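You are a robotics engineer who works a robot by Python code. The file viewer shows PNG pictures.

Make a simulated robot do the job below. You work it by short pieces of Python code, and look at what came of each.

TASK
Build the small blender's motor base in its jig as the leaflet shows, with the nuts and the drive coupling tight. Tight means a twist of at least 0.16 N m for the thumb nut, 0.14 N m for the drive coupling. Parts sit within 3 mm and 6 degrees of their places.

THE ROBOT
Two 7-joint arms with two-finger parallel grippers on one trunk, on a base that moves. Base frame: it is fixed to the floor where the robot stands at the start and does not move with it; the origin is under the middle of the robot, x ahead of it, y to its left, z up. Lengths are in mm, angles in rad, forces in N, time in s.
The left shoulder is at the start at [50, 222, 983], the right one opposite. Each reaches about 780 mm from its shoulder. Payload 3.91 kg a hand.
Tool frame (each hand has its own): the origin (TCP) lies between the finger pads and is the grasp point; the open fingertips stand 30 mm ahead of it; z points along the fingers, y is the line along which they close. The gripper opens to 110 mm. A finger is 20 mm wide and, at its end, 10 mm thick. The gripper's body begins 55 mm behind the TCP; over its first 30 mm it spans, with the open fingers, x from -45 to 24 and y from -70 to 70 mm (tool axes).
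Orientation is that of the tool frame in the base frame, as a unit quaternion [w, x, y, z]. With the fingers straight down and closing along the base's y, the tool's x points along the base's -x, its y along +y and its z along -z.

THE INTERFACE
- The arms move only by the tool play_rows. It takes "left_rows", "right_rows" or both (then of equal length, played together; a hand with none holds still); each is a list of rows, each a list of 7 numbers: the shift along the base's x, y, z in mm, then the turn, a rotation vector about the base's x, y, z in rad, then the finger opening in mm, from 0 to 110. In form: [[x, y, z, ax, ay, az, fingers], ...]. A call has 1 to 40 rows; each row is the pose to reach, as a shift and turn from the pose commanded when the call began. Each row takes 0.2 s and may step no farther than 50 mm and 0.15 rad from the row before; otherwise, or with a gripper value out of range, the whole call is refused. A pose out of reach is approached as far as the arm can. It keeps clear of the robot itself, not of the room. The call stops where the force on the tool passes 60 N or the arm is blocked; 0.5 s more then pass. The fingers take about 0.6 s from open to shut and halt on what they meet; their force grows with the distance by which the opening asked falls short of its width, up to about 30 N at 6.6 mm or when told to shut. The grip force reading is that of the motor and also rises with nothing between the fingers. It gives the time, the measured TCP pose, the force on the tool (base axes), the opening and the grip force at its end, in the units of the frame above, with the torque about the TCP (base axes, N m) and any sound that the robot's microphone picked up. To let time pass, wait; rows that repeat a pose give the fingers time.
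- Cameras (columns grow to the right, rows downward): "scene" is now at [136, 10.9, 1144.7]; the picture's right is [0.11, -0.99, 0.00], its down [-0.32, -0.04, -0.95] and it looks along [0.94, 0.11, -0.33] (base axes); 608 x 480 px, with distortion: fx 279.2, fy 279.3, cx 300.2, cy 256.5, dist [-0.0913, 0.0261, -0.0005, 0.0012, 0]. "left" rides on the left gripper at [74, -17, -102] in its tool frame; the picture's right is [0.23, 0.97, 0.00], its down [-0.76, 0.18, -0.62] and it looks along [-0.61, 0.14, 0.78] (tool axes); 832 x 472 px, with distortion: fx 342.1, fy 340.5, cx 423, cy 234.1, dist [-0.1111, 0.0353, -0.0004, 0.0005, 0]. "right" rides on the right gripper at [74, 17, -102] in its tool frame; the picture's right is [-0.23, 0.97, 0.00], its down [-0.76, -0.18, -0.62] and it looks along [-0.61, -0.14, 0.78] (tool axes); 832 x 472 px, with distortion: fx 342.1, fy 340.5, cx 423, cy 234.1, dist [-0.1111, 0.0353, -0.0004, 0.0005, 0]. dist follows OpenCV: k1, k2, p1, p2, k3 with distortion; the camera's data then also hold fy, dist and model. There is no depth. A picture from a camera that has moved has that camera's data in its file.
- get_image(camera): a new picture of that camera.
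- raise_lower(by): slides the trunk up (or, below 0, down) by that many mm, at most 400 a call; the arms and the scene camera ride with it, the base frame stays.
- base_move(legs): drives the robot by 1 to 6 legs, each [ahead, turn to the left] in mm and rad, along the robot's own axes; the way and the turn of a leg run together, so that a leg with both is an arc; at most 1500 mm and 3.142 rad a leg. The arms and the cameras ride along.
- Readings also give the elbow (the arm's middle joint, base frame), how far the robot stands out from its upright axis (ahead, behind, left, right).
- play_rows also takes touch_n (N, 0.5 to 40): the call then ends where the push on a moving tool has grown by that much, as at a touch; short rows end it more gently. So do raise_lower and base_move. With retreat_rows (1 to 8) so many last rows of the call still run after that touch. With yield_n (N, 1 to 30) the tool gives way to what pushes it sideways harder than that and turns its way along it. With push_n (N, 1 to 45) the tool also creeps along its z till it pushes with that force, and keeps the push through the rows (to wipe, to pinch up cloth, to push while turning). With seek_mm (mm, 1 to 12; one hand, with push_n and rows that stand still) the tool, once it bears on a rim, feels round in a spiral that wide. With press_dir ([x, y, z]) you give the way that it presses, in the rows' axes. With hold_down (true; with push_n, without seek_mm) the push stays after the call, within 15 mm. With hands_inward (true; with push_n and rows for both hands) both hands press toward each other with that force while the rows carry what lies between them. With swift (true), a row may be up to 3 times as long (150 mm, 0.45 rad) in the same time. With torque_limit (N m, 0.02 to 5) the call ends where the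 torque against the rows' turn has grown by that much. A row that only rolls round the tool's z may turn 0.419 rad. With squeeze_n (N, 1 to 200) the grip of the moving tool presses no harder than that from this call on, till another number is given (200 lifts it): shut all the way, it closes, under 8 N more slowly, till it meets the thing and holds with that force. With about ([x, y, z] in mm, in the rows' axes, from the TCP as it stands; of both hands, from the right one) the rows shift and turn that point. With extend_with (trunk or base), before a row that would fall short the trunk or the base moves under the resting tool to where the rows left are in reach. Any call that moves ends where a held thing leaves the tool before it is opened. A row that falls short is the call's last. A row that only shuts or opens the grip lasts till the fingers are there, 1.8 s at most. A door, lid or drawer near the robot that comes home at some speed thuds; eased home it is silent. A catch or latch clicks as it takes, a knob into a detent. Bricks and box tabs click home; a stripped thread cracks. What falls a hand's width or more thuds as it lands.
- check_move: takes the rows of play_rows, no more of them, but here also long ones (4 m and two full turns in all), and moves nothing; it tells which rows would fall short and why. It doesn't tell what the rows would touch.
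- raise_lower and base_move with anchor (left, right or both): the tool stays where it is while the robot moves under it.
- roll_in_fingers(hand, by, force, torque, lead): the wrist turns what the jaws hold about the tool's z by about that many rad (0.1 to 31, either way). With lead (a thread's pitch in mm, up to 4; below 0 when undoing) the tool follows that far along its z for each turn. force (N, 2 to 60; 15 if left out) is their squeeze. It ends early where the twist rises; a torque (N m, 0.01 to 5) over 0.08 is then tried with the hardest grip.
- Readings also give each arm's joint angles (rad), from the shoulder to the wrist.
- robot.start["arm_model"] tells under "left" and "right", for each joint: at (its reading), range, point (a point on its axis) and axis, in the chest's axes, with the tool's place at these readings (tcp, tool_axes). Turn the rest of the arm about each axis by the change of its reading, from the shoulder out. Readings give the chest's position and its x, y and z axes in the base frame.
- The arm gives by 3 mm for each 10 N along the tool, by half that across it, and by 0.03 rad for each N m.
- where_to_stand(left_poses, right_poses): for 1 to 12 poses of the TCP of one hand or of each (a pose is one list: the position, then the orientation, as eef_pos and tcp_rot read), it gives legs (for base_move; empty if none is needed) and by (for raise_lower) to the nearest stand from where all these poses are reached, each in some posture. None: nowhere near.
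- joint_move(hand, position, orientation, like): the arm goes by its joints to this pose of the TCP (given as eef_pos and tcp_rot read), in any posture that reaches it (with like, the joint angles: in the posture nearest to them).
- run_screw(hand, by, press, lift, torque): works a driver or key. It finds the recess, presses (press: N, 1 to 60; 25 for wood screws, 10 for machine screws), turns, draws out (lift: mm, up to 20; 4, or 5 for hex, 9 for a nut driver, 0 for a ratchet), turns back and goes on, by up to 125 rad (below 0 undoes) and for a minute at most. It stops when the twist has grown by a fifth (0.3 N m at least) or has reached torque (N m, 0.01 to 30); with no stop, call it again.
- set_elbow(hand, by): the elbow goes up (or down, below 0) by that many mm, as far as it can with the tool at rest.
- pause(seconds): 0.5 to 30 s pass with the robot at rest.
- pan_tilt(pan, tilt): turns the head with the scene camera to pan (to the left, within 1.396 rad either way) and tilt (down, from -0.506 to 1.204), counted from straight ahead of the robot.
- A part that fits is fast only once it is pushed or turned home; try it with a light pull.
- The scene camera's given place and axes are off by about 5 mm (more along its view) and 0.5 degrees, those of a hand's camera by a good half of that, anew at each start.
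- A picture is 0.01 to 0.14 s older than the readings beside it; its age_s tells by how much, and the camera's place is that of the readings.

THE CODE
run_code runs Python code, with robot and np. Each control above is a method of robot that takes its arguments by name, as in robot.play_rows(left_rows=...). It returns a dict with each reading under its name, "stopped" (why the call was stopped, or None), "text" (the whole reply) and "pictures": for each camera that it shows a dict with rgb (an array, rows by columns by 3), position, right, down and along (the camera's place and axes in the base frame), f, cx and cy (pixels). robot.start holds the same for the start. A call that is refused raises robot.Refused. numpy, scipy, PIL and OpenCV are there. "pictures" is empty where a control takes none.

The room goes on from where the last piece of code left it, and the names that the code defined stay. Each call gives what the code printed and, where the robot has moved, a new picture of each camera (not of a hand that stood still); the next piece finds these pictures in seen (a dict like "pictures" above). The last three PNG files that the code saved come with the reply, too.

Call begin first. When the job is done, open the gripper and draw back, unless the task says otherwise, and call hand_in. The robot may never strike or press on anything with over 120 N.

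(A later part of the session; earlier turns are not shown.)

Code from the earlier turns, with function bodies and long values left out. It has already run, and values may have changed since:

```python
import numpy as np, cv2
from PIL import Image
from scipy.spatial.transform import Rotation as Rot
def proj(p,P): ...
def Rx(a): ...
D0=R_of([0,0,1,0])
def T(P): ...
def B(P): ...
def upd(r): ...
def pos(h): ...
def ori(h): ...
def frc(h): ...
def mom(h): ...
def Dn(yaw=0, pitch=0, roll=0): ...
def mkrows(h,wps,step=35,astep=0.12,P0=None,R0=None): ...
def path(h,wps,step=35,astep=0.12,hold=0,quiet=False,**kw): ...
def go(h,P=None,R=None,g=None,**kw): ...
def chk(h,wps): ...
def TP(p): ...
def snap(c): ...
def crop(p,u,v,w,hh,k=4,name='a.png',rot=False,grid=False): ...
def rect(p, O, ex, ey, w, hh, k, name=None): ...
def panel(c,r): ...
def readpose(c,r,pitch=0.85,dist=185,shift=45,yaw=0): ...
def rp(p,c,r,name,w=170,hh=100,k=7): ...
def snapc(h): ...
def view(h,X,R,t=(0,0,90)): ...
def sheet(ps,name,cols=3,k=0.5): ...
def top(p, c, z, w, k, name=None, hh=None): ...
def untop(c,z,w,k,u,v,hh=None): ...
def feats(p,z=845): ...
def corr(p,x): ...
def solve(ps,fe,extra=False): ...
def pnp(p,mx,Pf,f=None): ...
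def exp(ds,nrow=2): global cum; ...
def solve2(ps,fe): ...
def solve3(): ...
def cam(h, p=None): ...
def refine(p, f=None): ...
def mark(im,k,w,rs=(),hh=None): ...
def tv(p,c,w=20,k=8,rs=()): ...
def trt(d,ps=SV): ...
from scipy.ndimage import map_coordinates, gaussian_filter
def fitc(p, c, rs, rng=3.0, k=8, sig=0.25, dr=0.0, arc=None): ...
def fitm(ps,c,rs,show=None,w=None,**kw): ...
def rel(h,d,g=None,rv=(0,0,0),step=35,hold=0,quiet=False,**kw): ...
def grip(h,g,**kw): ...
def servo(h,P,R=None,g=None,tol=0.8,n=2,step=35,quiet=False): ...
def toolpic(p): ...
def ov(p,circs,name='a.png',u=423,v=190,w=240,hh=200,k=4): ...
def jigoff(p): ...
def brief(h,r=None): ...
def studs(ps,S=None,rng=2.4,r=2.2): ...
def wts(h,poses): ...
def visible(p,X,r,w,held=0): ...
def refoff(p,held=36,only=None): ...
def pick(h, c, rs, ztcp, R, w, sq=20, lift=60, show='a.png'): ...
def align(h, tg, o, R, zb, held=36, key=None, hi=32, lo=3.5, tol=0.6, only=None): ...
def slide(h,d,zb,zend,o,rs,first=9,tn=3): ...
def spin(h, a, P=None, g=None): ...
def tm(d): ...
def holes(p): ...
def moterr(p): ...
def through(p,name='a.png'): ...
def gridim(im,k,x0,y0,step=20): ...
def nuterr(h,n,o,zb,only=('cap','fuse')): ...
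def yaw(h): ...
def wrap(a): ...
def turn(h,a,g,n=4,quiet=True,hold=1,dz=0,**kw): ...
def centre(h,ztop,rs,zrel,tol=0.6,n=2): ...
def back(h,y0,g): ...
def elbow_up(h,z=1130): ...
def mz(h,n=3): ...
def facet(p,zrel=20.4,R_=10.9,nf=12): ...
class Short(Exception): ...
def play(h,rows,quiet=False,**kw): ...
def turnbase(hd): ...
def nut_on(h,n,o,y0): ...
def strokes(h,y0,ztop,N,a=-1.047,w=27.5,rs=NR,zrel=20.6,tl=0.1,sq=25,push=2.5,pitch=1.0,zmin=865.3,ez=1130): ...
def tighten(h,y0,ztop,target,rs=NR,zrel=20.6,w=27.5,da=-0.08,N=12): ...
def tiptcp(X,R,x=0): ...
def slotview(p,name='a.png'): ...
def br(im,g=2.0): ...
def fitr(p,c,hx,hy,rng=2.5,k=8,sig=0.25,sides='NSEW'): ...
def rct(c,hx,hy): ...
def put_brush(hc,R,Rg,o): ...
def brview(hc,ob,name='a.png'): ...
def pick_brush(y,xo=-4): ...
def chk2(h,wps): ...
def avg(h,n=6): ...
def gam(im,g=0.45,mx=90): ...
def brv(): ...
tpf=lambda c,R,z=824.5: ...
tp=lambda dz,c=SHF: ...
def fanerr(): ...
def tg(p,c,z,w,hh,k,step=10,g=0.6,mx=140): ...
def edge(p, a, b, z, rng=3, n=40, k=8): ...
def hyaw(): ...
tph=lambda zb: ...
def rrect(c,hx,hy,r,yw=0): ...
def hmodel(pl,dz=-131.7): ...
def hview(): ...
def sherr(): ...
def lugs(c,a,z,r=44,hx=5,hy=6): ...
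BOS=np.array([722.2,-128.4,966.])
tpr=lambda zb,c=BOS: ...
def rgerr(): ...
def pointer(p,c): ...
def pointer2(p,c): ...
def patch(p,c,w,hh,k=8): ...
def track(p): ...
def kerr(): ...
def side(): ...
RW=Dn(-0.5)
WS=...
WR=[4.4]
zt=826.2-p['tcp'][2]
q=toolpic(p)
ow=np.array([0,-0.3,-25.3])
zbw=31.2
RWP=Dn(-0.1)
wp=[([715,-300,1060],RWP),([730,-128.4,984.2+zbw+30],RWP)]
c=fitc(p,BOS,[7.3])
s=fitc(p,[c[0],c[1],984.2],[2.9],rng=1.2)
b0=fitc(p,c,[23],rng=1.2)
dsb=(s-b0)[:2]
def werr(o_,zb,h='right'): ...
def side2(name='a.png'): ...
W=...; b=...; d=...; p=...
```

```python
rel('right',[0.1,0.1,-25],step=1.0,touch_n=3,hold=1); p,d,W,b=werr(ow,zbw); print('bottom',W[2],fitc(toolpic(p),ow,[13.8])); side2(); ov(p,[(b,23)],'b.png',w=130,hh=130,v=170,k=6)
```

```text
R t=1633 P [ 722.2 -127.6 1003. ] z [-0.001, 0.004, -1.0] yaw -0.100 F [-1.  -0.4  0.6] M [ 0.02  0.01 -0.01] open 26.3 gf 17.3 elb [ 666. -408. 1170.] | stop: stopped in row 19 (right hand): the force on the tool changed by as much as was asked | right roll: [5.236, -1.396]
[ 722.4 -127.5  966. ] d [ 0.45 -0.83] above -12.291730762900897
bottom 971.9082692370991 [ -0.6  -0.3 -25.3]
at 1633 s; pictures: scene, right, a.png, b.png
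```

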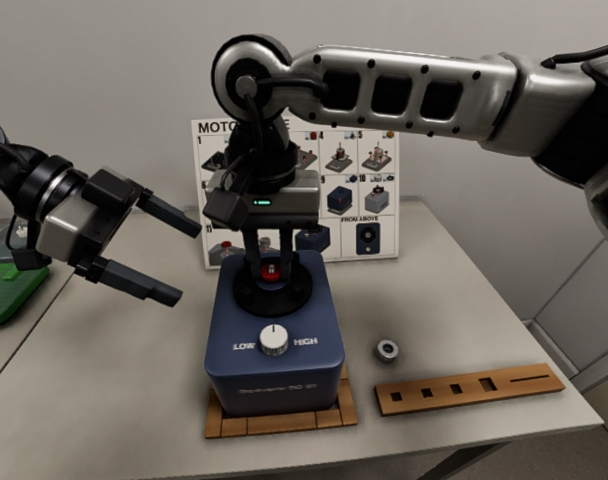

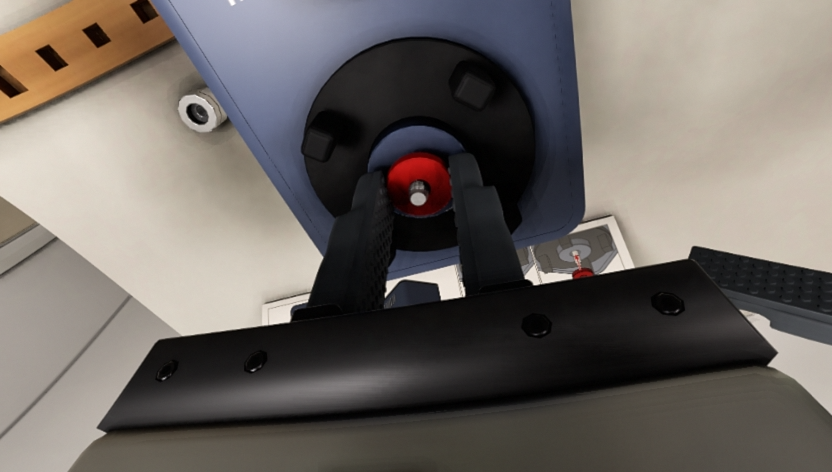

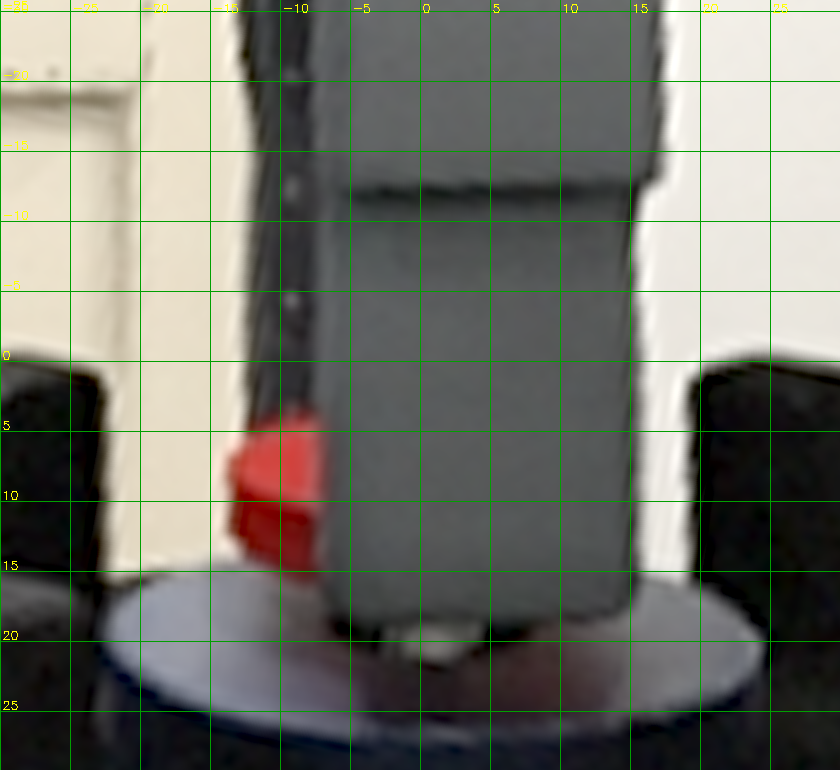

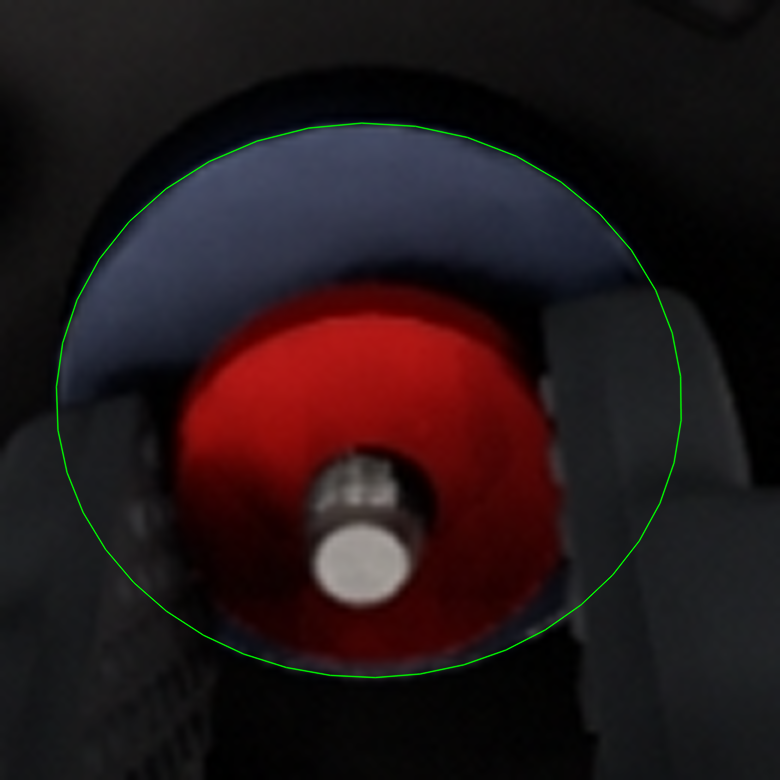

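```python
rel('right',[0.2,-0.9,1.5],hold=1); p,d,W,b=werr(ow,zbw)
if np.linalg.norm(d)>0.55: rel('right',[d[0]*.7,d[1]*.7,0],hold=1,quiet=True); p,d,W,b=werr(ow,zbw)
rel('right',[0,0,-11],step=0.8,touch_n=3,hold=1); p,d,W,b=werr(ow,zbw); print('bottom',W[2]); side2(); ov(p,[(b,23)],'b.png',w=130,hh=130,v=170,k=6)
```

```text
R t=1634 P [ 722.5 -127.4 1003.7] z [-0.001, 0.004, -1.0] yaw -0.100 F [ 1.   0.1 -1.3] M [ 0.02 -0.    0.  ] open 26.3 gf 18.0 elb [ 662. -409. 1172.] | stop:  | right roll: [5.236, -1.396]
[ 722.4 -127.9  966. ] d [ 0.48 -0.91] above -11.545830317389232
[ 722.7 -128.1  966. ] d [0.38 0.4 ] above -11.863864275004858
R t=1637 P [ 723.2 -129.2  996.9] z [-0.001, 0.004, -1.0] yaw -0.102 F [ 0.   1.  -0.1] M [-0.01  0.01 -0.02] open 26.3 gf 17.5 elb [ 663. -410. 1166.] | stop: stopped in row 11 (right hand): the force on the tool changed by as much as was asked | right roll: [5.236, -1.396]
[ 722.4 -128.3  966. ] d [-0.21  0.61] above -17.69665701753854
bottom 966.5033429824615
at 1637 s; pictures: scene, right, a.png, b.png
```

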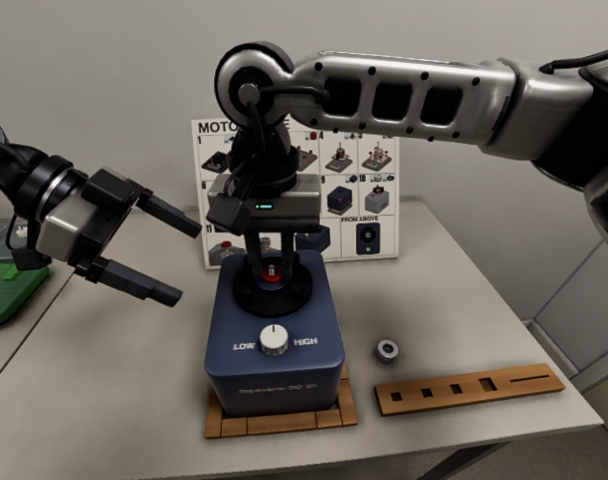

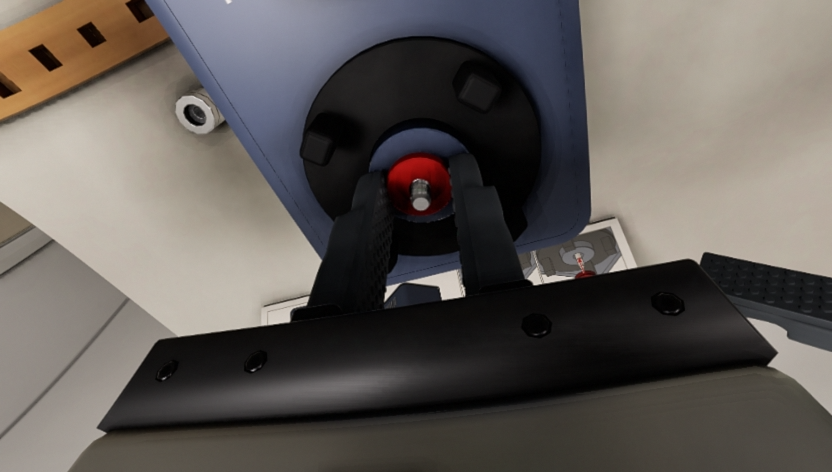

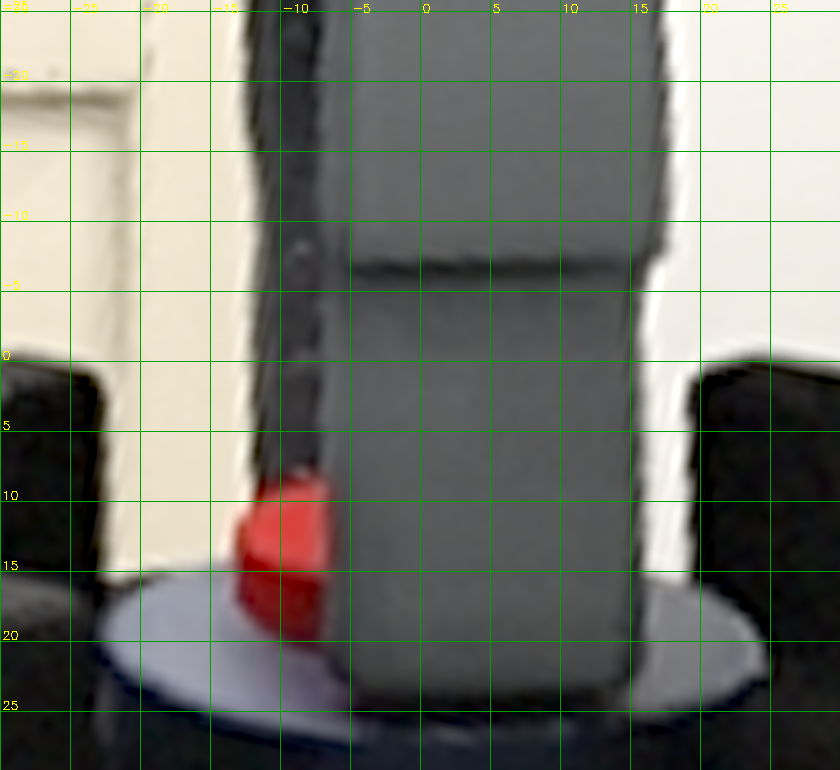

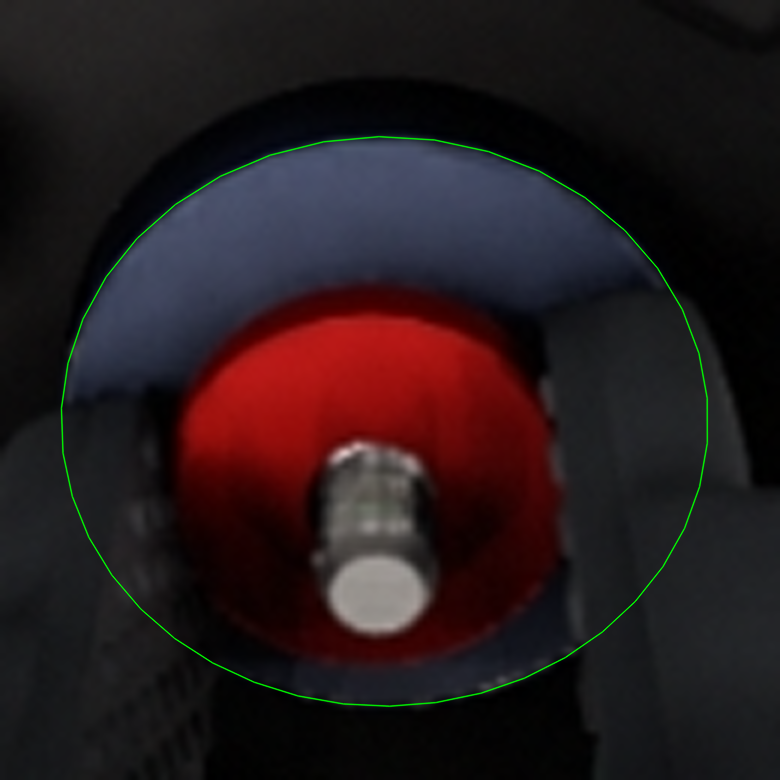

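```python
grip('right',38); rel('right',[0,0,20],step=6,quiet=True); rel('right',[0,0,35],step=20,hold=1); side2('b.png')
CP=np.array([673.8,-299.5,842.])
path('right',[([700,-290,1050],Dn(-0.3)),([674,-305,930],Dn(-0.3))],hold=1,quiet=True); SC2=[cam('right')]
go('right',[674,-302,900],Dn(0.0),45,hold=1,quiet=True); SC2.append(cam('right'))
go('right',[674,-305,935],Dn(0.6),45,hold=1); SC2.append(cam('right'))
sheet([ov(p,[],None,*proj(p,CP),w=80,hh=80,k=7) for p in SC2],'a.png',3,1)
```

```text
R t=1637 P [ 722.2 -129.7  998.3] z [-0.002, 0.002, -1.0] yaw -0.100 F [ 0.3 -0.5  0. ] M [-0.   -0.05 -0.02] open 38.3 gf 0.0 elb [ 662. -412. 1166.] | stop:  | right roll: [5.236, -1.396]
R t=1640 P [ 722.8 -129.6 1051.4] z [0.0, 0.002, -1.0] yaw -0.102 F [-0.3  0.3 -0.1] M [-0.02 -0.01 -0.02] open 38.3 gf 0.0 elb [ 659. -407. 1194.] | stop:  | right roll: [5.236, -1.396]
R t=1644 P [ 674.3 -303.6  934.9] z [-0.002, 0.008, -1.0] yaw 0.601 F [-0.2 -0.9 -0.3] M [-0.01 -0.03  0.01] open 45.3 gf 0.0 elb [ 575. -577. 1124.] | stop:  | right roll: [5.411, -0.524]
at 1644 s; pictures: scene, right, b.png, a.png
```

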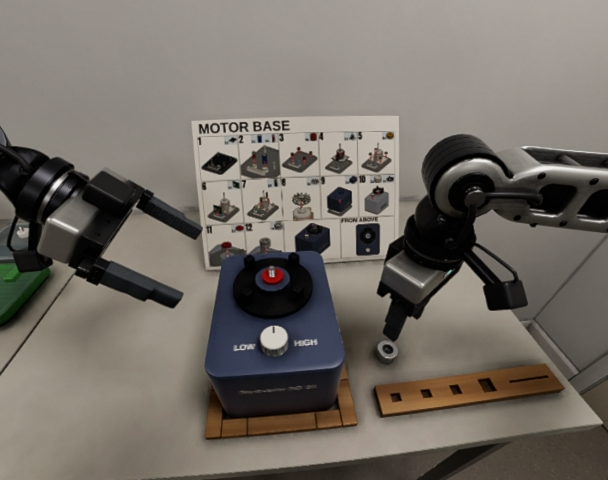

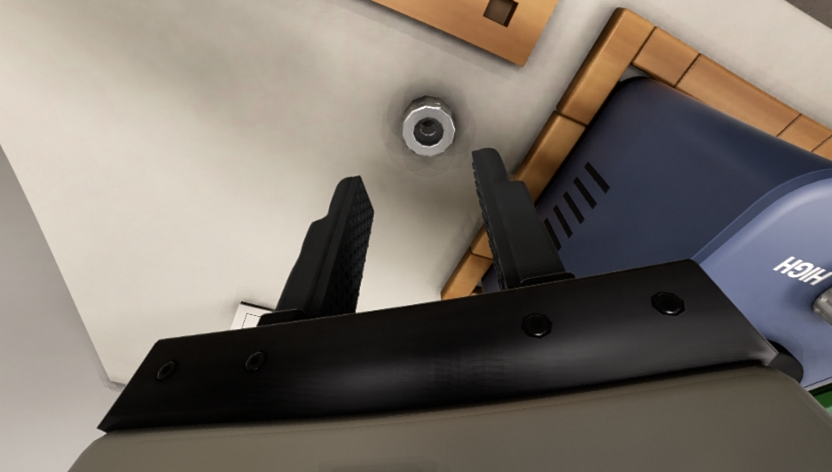

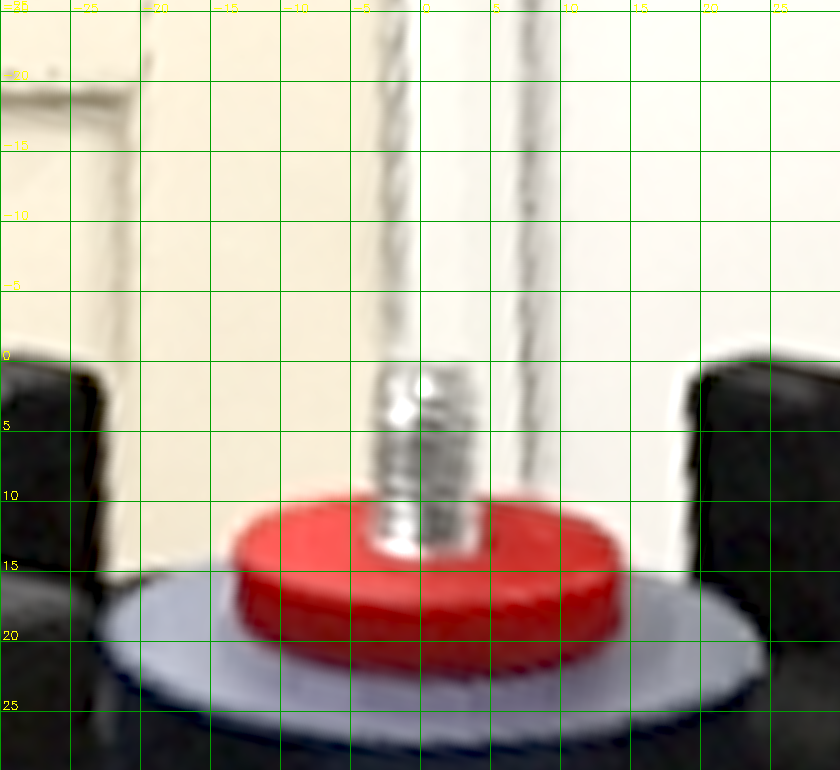

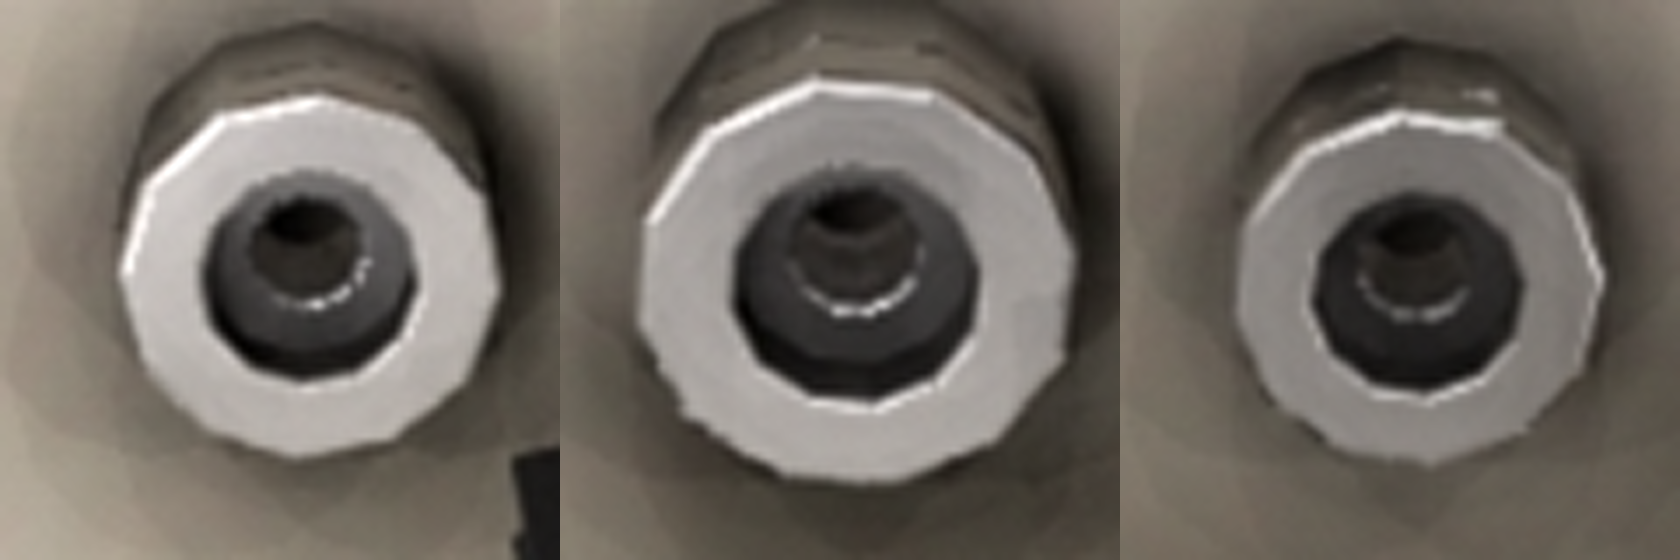

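```python
CRs=[8.6,14.9]
go('right',[674,-302,915],Dn(-1.4),45,hold=1,quiet=True); SC2.append(cam('right'))
for it in range(2):
    P,cs,e=fitm(SC2,CP,CRs,show='a.png',w=40); print(P,cs.round(1).tolist()); CP=P
print([(fitc(p,c,[14.9],dr=0.9,rng=1)[1].round(2),fitc(p,c,[8.6],dr=0.9,rng=1)[1].round(2)) for p,c in zip(SC2,cs)])
def facet(p,c,r=14.9,n=12):
    # angle of a flat's normal, modulo 30 degrees
    k=10; w=int(2*r+8); im=np.sqrt(top(p,c,c[2],w,k).astype(float).mean(2)+8); gy=gaussian_filter(im,3,order=(1,0)); gx=gaussian_filter(im,3,order=(0,1))
    v,u=np.mgrid[:w*k,:w*k]; c_=(w*k-1)/2; rr=np.hypot(u-c_,v-c_)/k; m=np.abs(rr-r)<1.0; a=np.arctan2(-gx,-gy); g=np.hypot(gx,gy)
    z=(g[m]*np.exp(1j*n*a[m])).sum()/g[m].sum(); return np.degrees(np.angle(z))/n,abs(z)
print([np.round(facet(p,c),2) for p,c in zip(SC2,cs)],[np.round(facet(p,c,8.6),2) for p,c in zip(SC2,cs)])
```

```text
[ 675.46 -298.37  838.76] [[674.2, -297.5, 842.0], [674.1, -299.0, 842.0], [674.0, -298.3, 842.0], [675.9, -297.1, 842.0]]
[ 675.22 -298.36  839.06] [[675.2, -298.0, 838.8], [675.4, -299.3, 838.8], [675.2, -297.8, 838.8], [675.6, -298.6, 838.8]]
[(np.float64(0.6), np.float64(0.15)), (np.float64(0.6), np.float64(0.15)), (np.float64(0.45), np.float64(0.0)), (np.float64(0.3), np.float64(0.15))]
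[array([12.69,  0.52]), array([12.89,  0.45]), array([13.94,  0.32]), array([11.46,  0.19])] [array([12.05,  0.45]), array([12.19,  0.56]), array([12.12,  0.53]), array([11.01,  0.2 ])]
at 1648 s; pictures: scene, right, a.png
```

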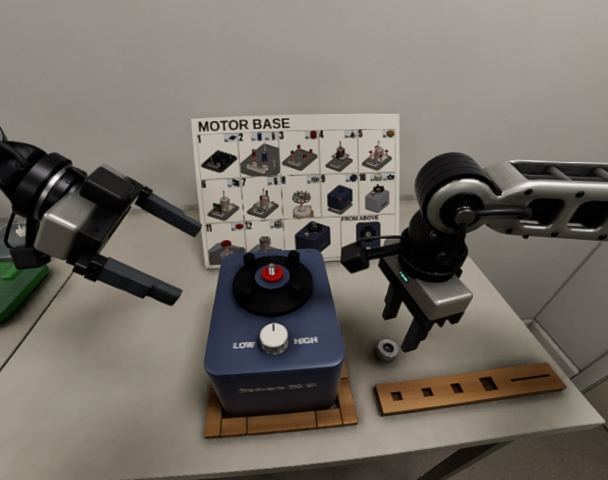

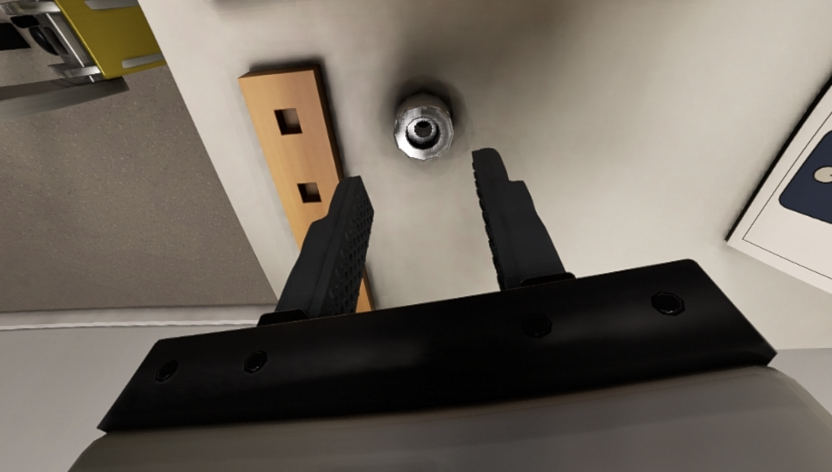

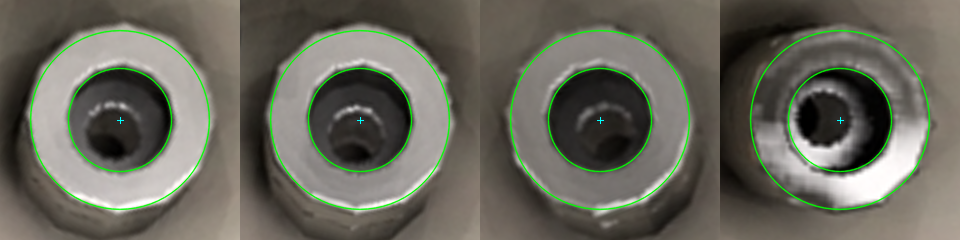

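```python
CRs=[8.7,15.3]; CP=np.array([675.3,-298.4,839.3]); RC=Dn(np.radians(-17.7))
go('right',[675,-300,915],RC,45,quiet=True)
servo('right',[CP[0],CP[1],885],RC,42,step=10,n=1,tol=1.2)
oc=pick('right',CP,CRs,854.3,RC,42,sq=25,lift=50)
p=cam('right'); q=toolpic(p); print(facet(q,oc,8.7)); ov(q,[(oc,8.7),(oc,15.3),(oc-[0,0,19],15.3)],'a.png',w=130,hh=120,v=185,k=7)
```

```text
right at [ 674.35 -298.78  885.54] err [-0.95 -0.38  0.54] rot [-4.  5. -2.] it 1 stop None
  off [ -0.6   -0.35 -14.99] 0.005196557879571628
R t=1655 P [ 675.7 -298.2  853.6] z [-0.005, -0.005, -1.0] yaw -0.314 F [0.6 0.4 0.8] M [ 0.03 -0.03  0.02] open 31.6 gf 23.6 elb [ 581. -568. 1088.] | stop:  | right roll: [4.538, -1.396]
R t=1657 P [ 677.1 -298.7  905.7] z [-0.005, -0.005, -1.0] yaw -0.314 F [ 0.1  0.6 -0.9] M [ 0.02 -0.01  0.06] open 31.6 gf 23.6 elb [ 584. -569. 1113.] | stop:  | right roll: [4.538, -1.396]
  in hand [ -0.1  -0.3 -14.9]
(np.float64(-0.8568611068681237), np.float64(0.4583438819510536))
at 1657 s; pictures: scene, right, a.png
```

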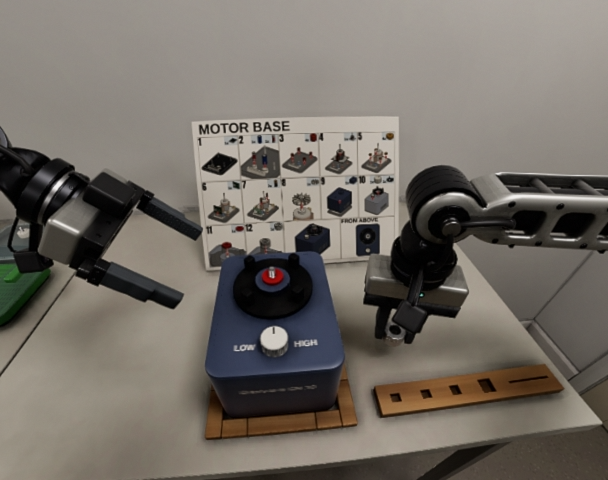

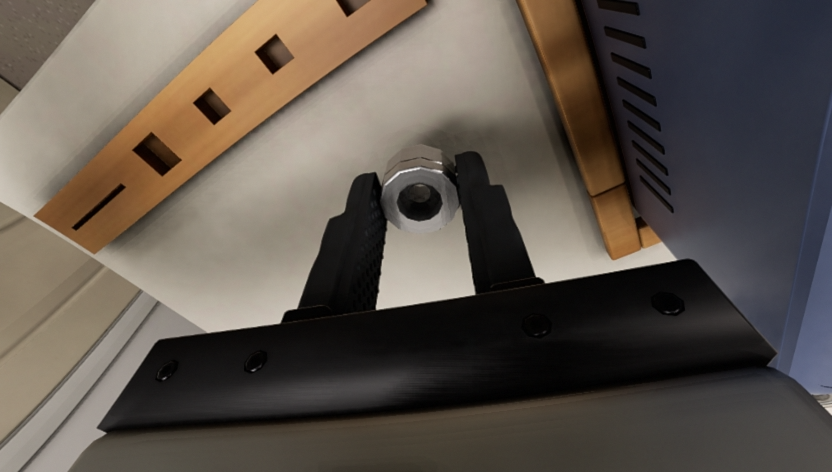

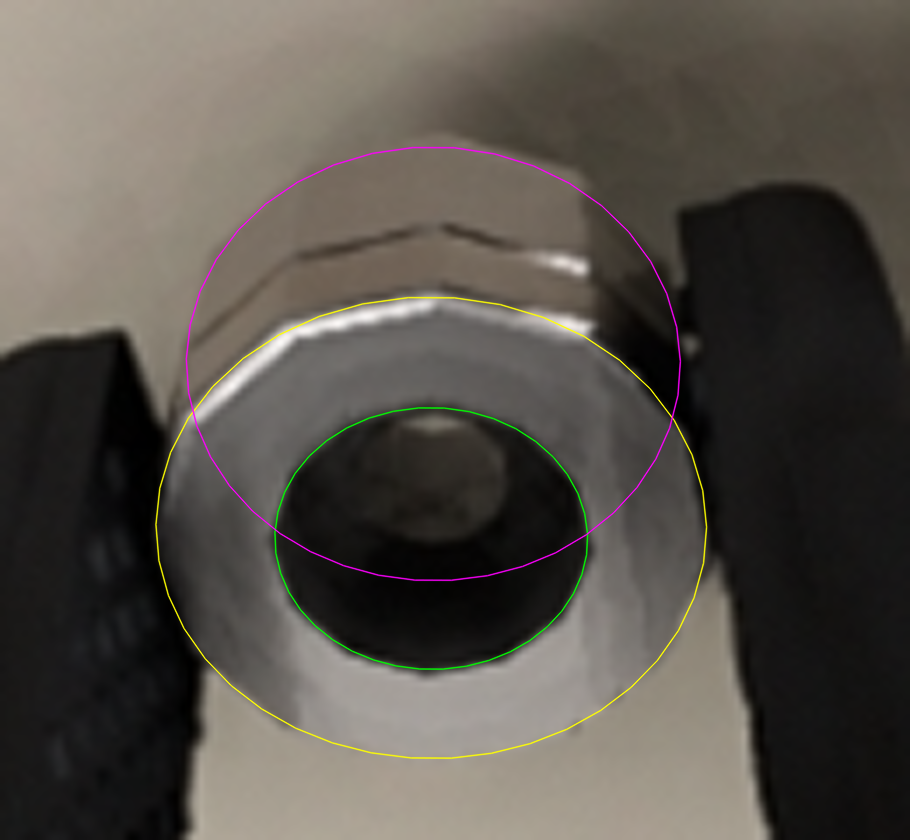

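```python
zbc=33.9; RCP=Dn(0.05); oc=np.array([0.0,-0.35,-14.9])
wp=[([680,-300,1045],RC),([715,-200,1060],RCP),([726,-128.4,984.2+zbc+25],RCP)]; print(chk2('right',wp+[([722.3,-128.4,1003],RCP)]))
path('right',wp,step=30,hold=1,quiet=True)
dsb=np.array([0.35,-0.35])
p,d,W,b=werr(oc,zbc); rel('right',[d[0],d[1],984.2+5-W[2]],step=4,hold=1,quiet=True,touch_n=3)
for i in range(5):
    p,d,W,b=werr(oc,zbc); er=Rot.from_matrix(RCP@p['Rt'].T).as_rotvec()
    if (np.linalg.norm(d)<0.5 and np.linalg.norm(er[:2])<0.007) or i==4: break
    rel('right',[d[0]*.7,d[1]*.7,0],rv=er*0.6 if np.linalg.norm(er[:2])>0.005 else (0,0,0),hold=1,quiet=True)
brief('right'); side2(); ov(p,[(b,23),(np.r_[b[:2]+dsb,972],14)],'b.png',w=130,hh=130,v=160,k=6)
```

```text
every row is in reach
[ 721.8 -128.2  966. ] d [-1.85  2.13] above 25.080343013617494
[ 721.7 -128.8  966. ] d [-0.66 -1.54] above 3.2853644345684643
[ 723.1 -128.3  966. ] d [-0.13 -1.13] above 4.788331895481974
[ 721.9 -127.9  966. ] d [0.26 0.09] above 2.592380078475344
R t=1662 P [ 721.6 -128.7 1020.2] z [-0.002, 0.004, -1.0] yaw 0.055 F [ 0.1  0.9 -0.9] M [-0.01 -0.06 -0.02] open 31.6 gf 24.0 elb [ 662. -410. 1177.] | stop:  | right roll: [5.411, -1.222]
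at 1662 s; pictures: scene, right, a.png, b.png
```

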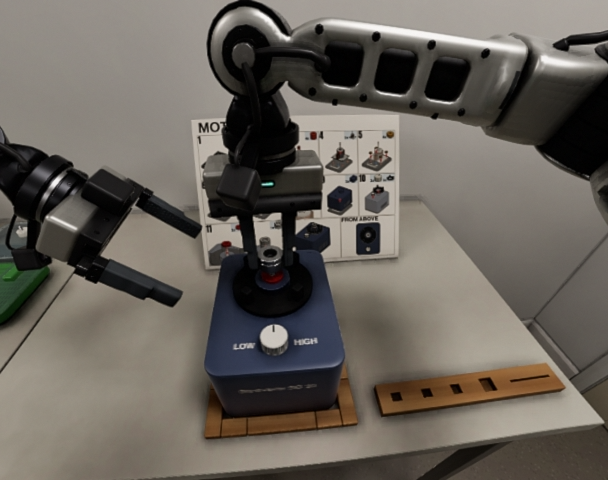

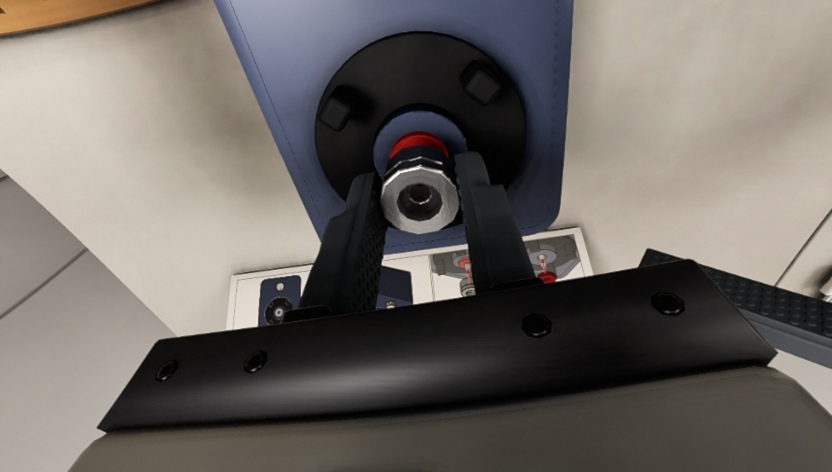

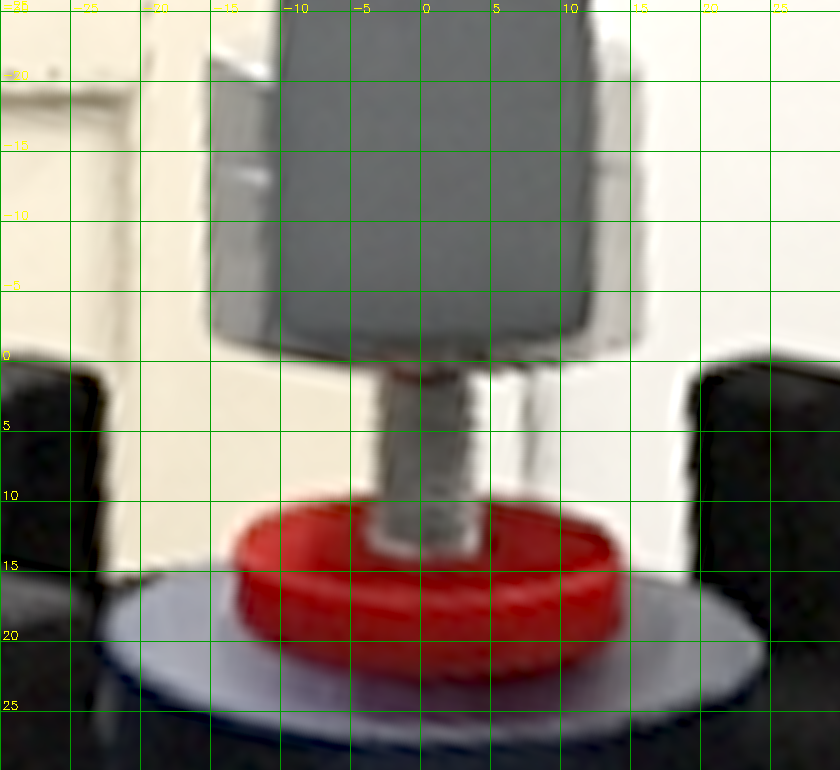

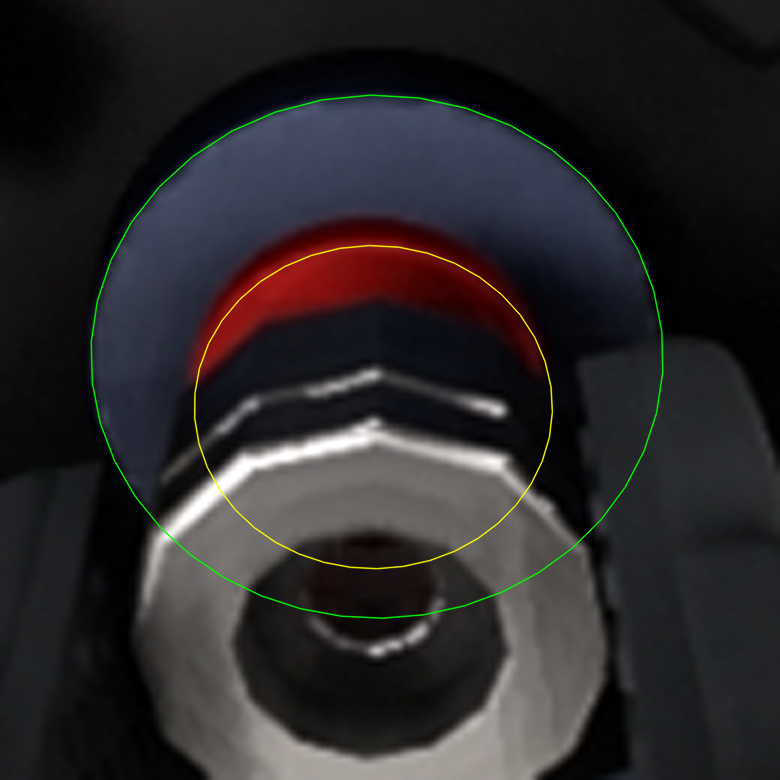

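```python
rel('right',[0.1,0,-18],step=0.9,touch_n=3,hold=1); p,d,W,b=werr(oc,zbc); print('bottom',W[2]); side2(); ov(p,[(b,23),(np.r_[b[:2]+dsb,972],14)],'b.png',w=130,hh=130,v=180,k=6)
```

```text
R t=1666 P [ 722.4 -126.9 1011.2] z [-0.004, 0.002, -1.0] yaw 0.055 F [-1.9  2.   0.4] M [-0.06 -0.03  0.  ] open 31.6 gf 23.4 elb [ 663. -410. 1176.] | stop: stopped in row 13 (right hand): the force on the tool changed by as much as was asked | right roll: [5.411, -1.222]
[ 722.4 -126.8  966. ] d [0.04 0.14] above -6.383743760465677
bottom 977.8162562395344
at 1666 s; pictures: scene, right, a.png, b.png
```

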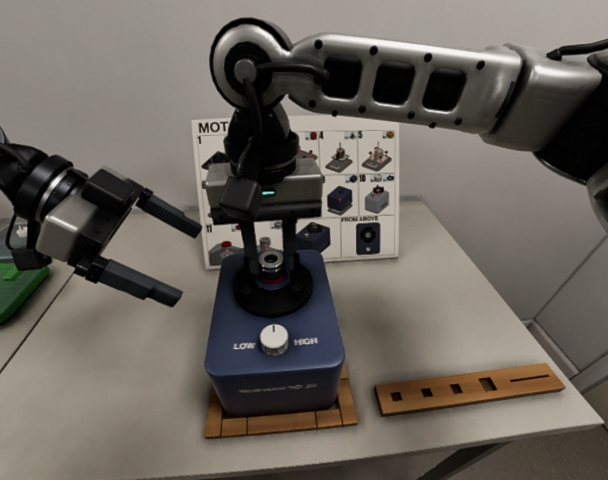

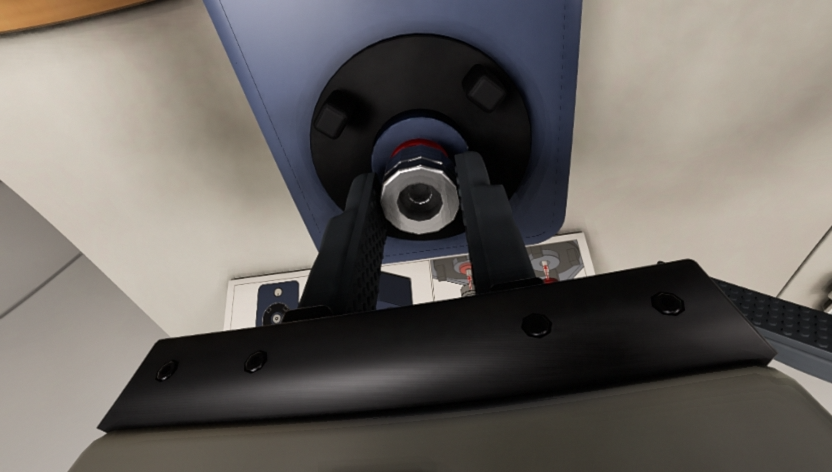

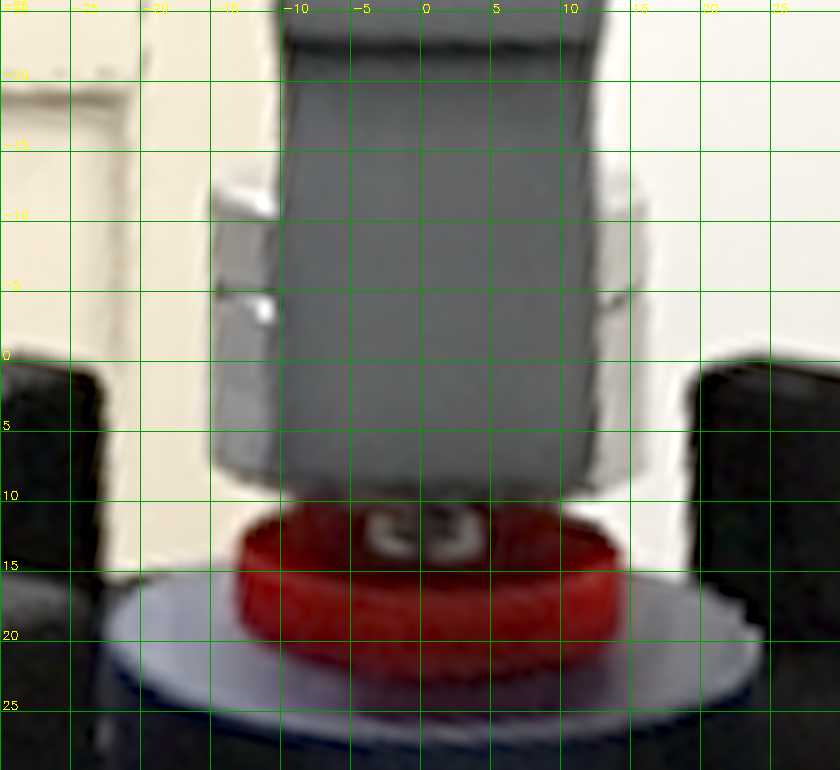

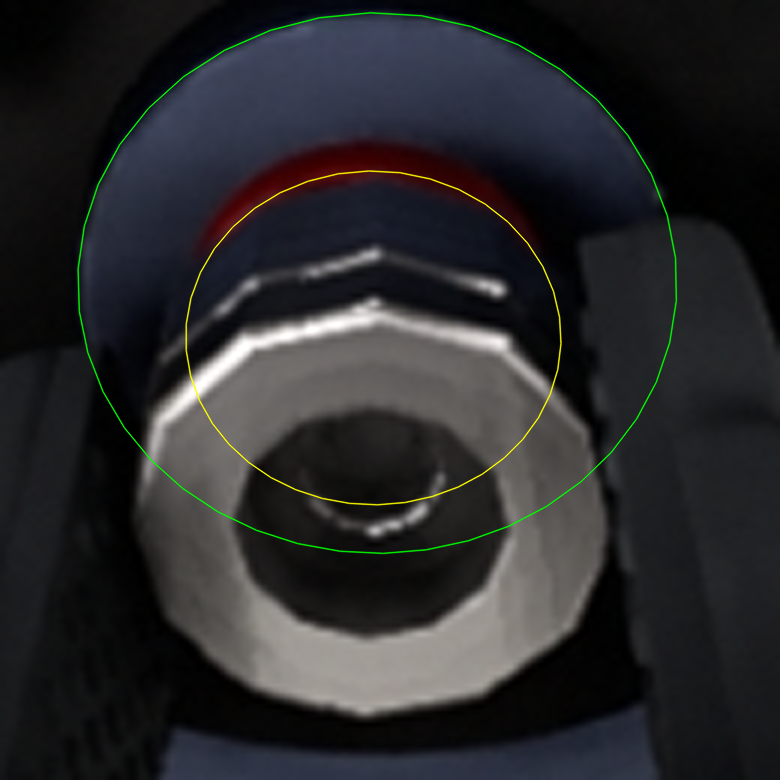

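```python
rel('left',[0,35,-3],hold=1,quiet=True)
for i in range(3):
    z0=pos('right')[2]; r=turn('right',-1.047,0,n=5,push_n=2.5,torque_limit=0.1,hold=2,quiet=False)
    if r['stopped']: break
p=cam('right'); print(p['tcp'],fitc(toolpic(p),oc,CRs)); side2()
```

```text
R t=1668 P [ 722.4 -127.1 1011. ] z [-0.002, 0.001, -1.0] yaw -0.987 F [-2.2  2.3  1.9] M [-0.05  0.05  0.03] open 31.6 gf 23.5 elb [ 660. -411. 1186.] | stop:  | right roll: [4.363, -2.269]
R t=1670 P [ 722.2 -127.1 1010.8] z [-0.001, 0.002, -1.0] yaw -2.037 F [-3.5  1.7  1.2] M [-0.03 -0.03  0.05] open 31.6 gf 23.6 elb [ 652. -407. 1205.] | stop:  | right roll: [3.316, -3.316]
R t=1671 P [ 722.1 -128.3 1012.4] z [-0.002, -0.004, -1.0] yaw -3.081 F [-0.9  1.5  1. ] M [0.03 0.02 0.02] open 31.6 gf 23.7 elb [ 646. -406. 1222.] | stop:  | right roll: [2.269, -4.363]
[ 721.94 -128.59 1012.21] [  0.2   -0.45 -14.9 ]
at 1671 s; pictures: scene, right, left, a.png
```

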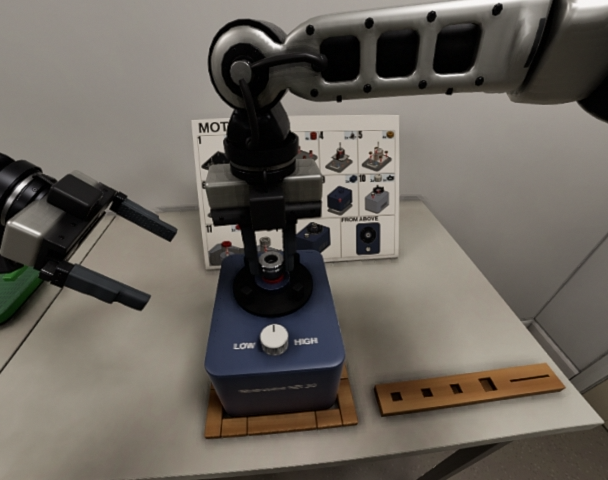

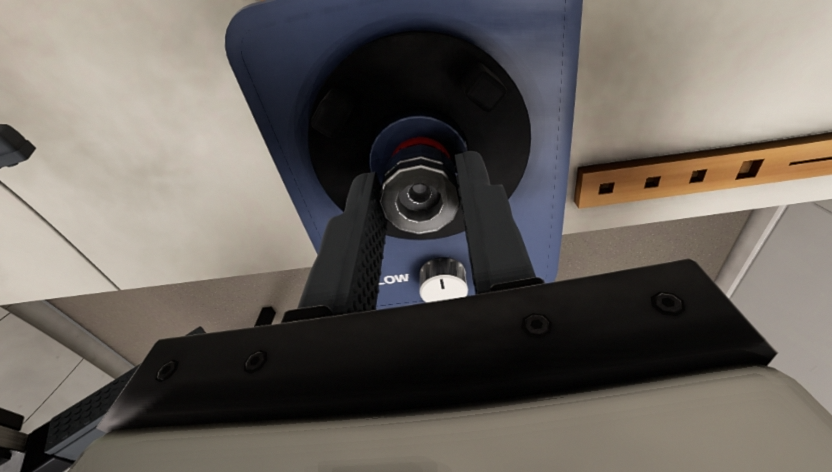

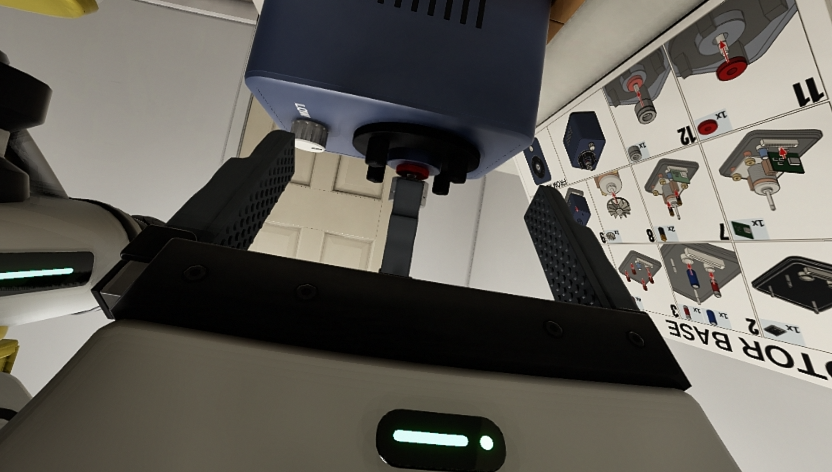

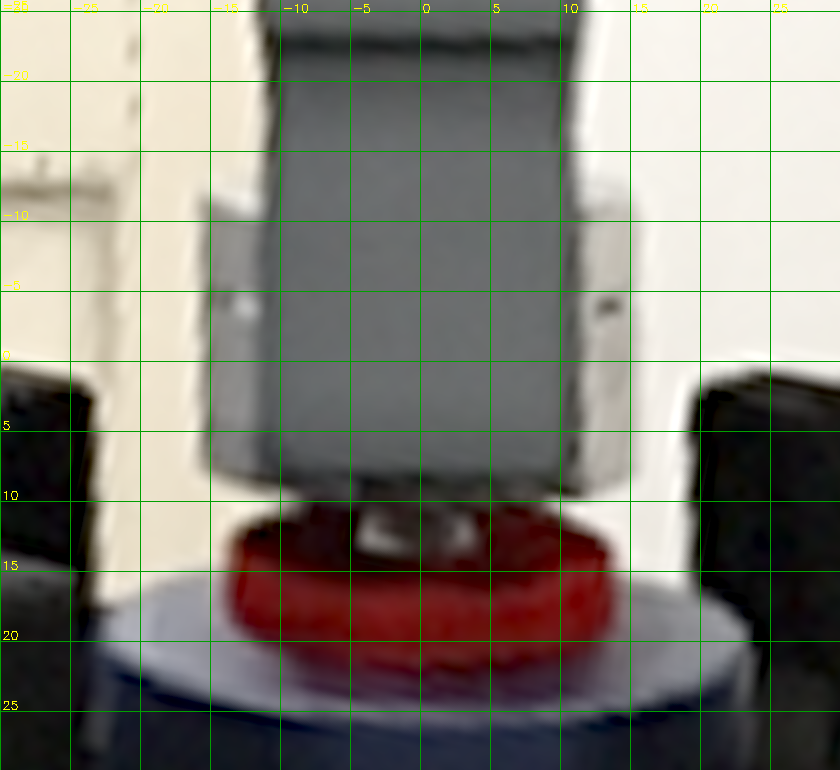

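```python
for i in range(2):
    r=turn('right',-1.047,0,n=5,push_n=3,torque_limit=0.1,hold=2,quiet=False)
    if r['stopped']: break
p=cam('right'); print(p['tcp']); side2('a.png')
rel('right',[0,0,3],step=0.7,hold=2,touch_n=4); p=cam('right'); print(p['tcp']); side2('b.png')
```

```text
R t=1673 P [ 722.2 -128.2 1012.2] z [-0.006, 0.002, -1.0] yaw 2.153 F [-3.3  0.6  0.3] M [ 0.2  -0.07  0.04] open 31.6 gf 23.6 elb [ 635. -400. 1247.] | stop:  | right roll: [1.222, -5.411]
R t=1674 P [ 722.2 -127.7 1011.3] z [-0.003, 0.007, -1.0] yaw 1.100 F [-1.6  1.9  5.4] M [0.14 0.16 0.03] open 31.6 gf 23.3 elb [ 572. -340. 1332.] | stop:  | right roll: [0.175, -6.283]
[ 722.48 -128.26 1011.61]
R t=1676 P [ 722.2 -127.7 1011.3] z [-0.004, 0.005, -1.0] yaw 1.100 F [-2.   3.2 -1.8] M [0.17 0.14 0.02] open 31.6 gf 23.7 elb [ 572. -338. 1330.] | stop:  | right roll: [0.175, -6.283]
[ 722.48 -128.27 1011.64]
at 1676 s; pictures: scene, right, a.png, b.png
```

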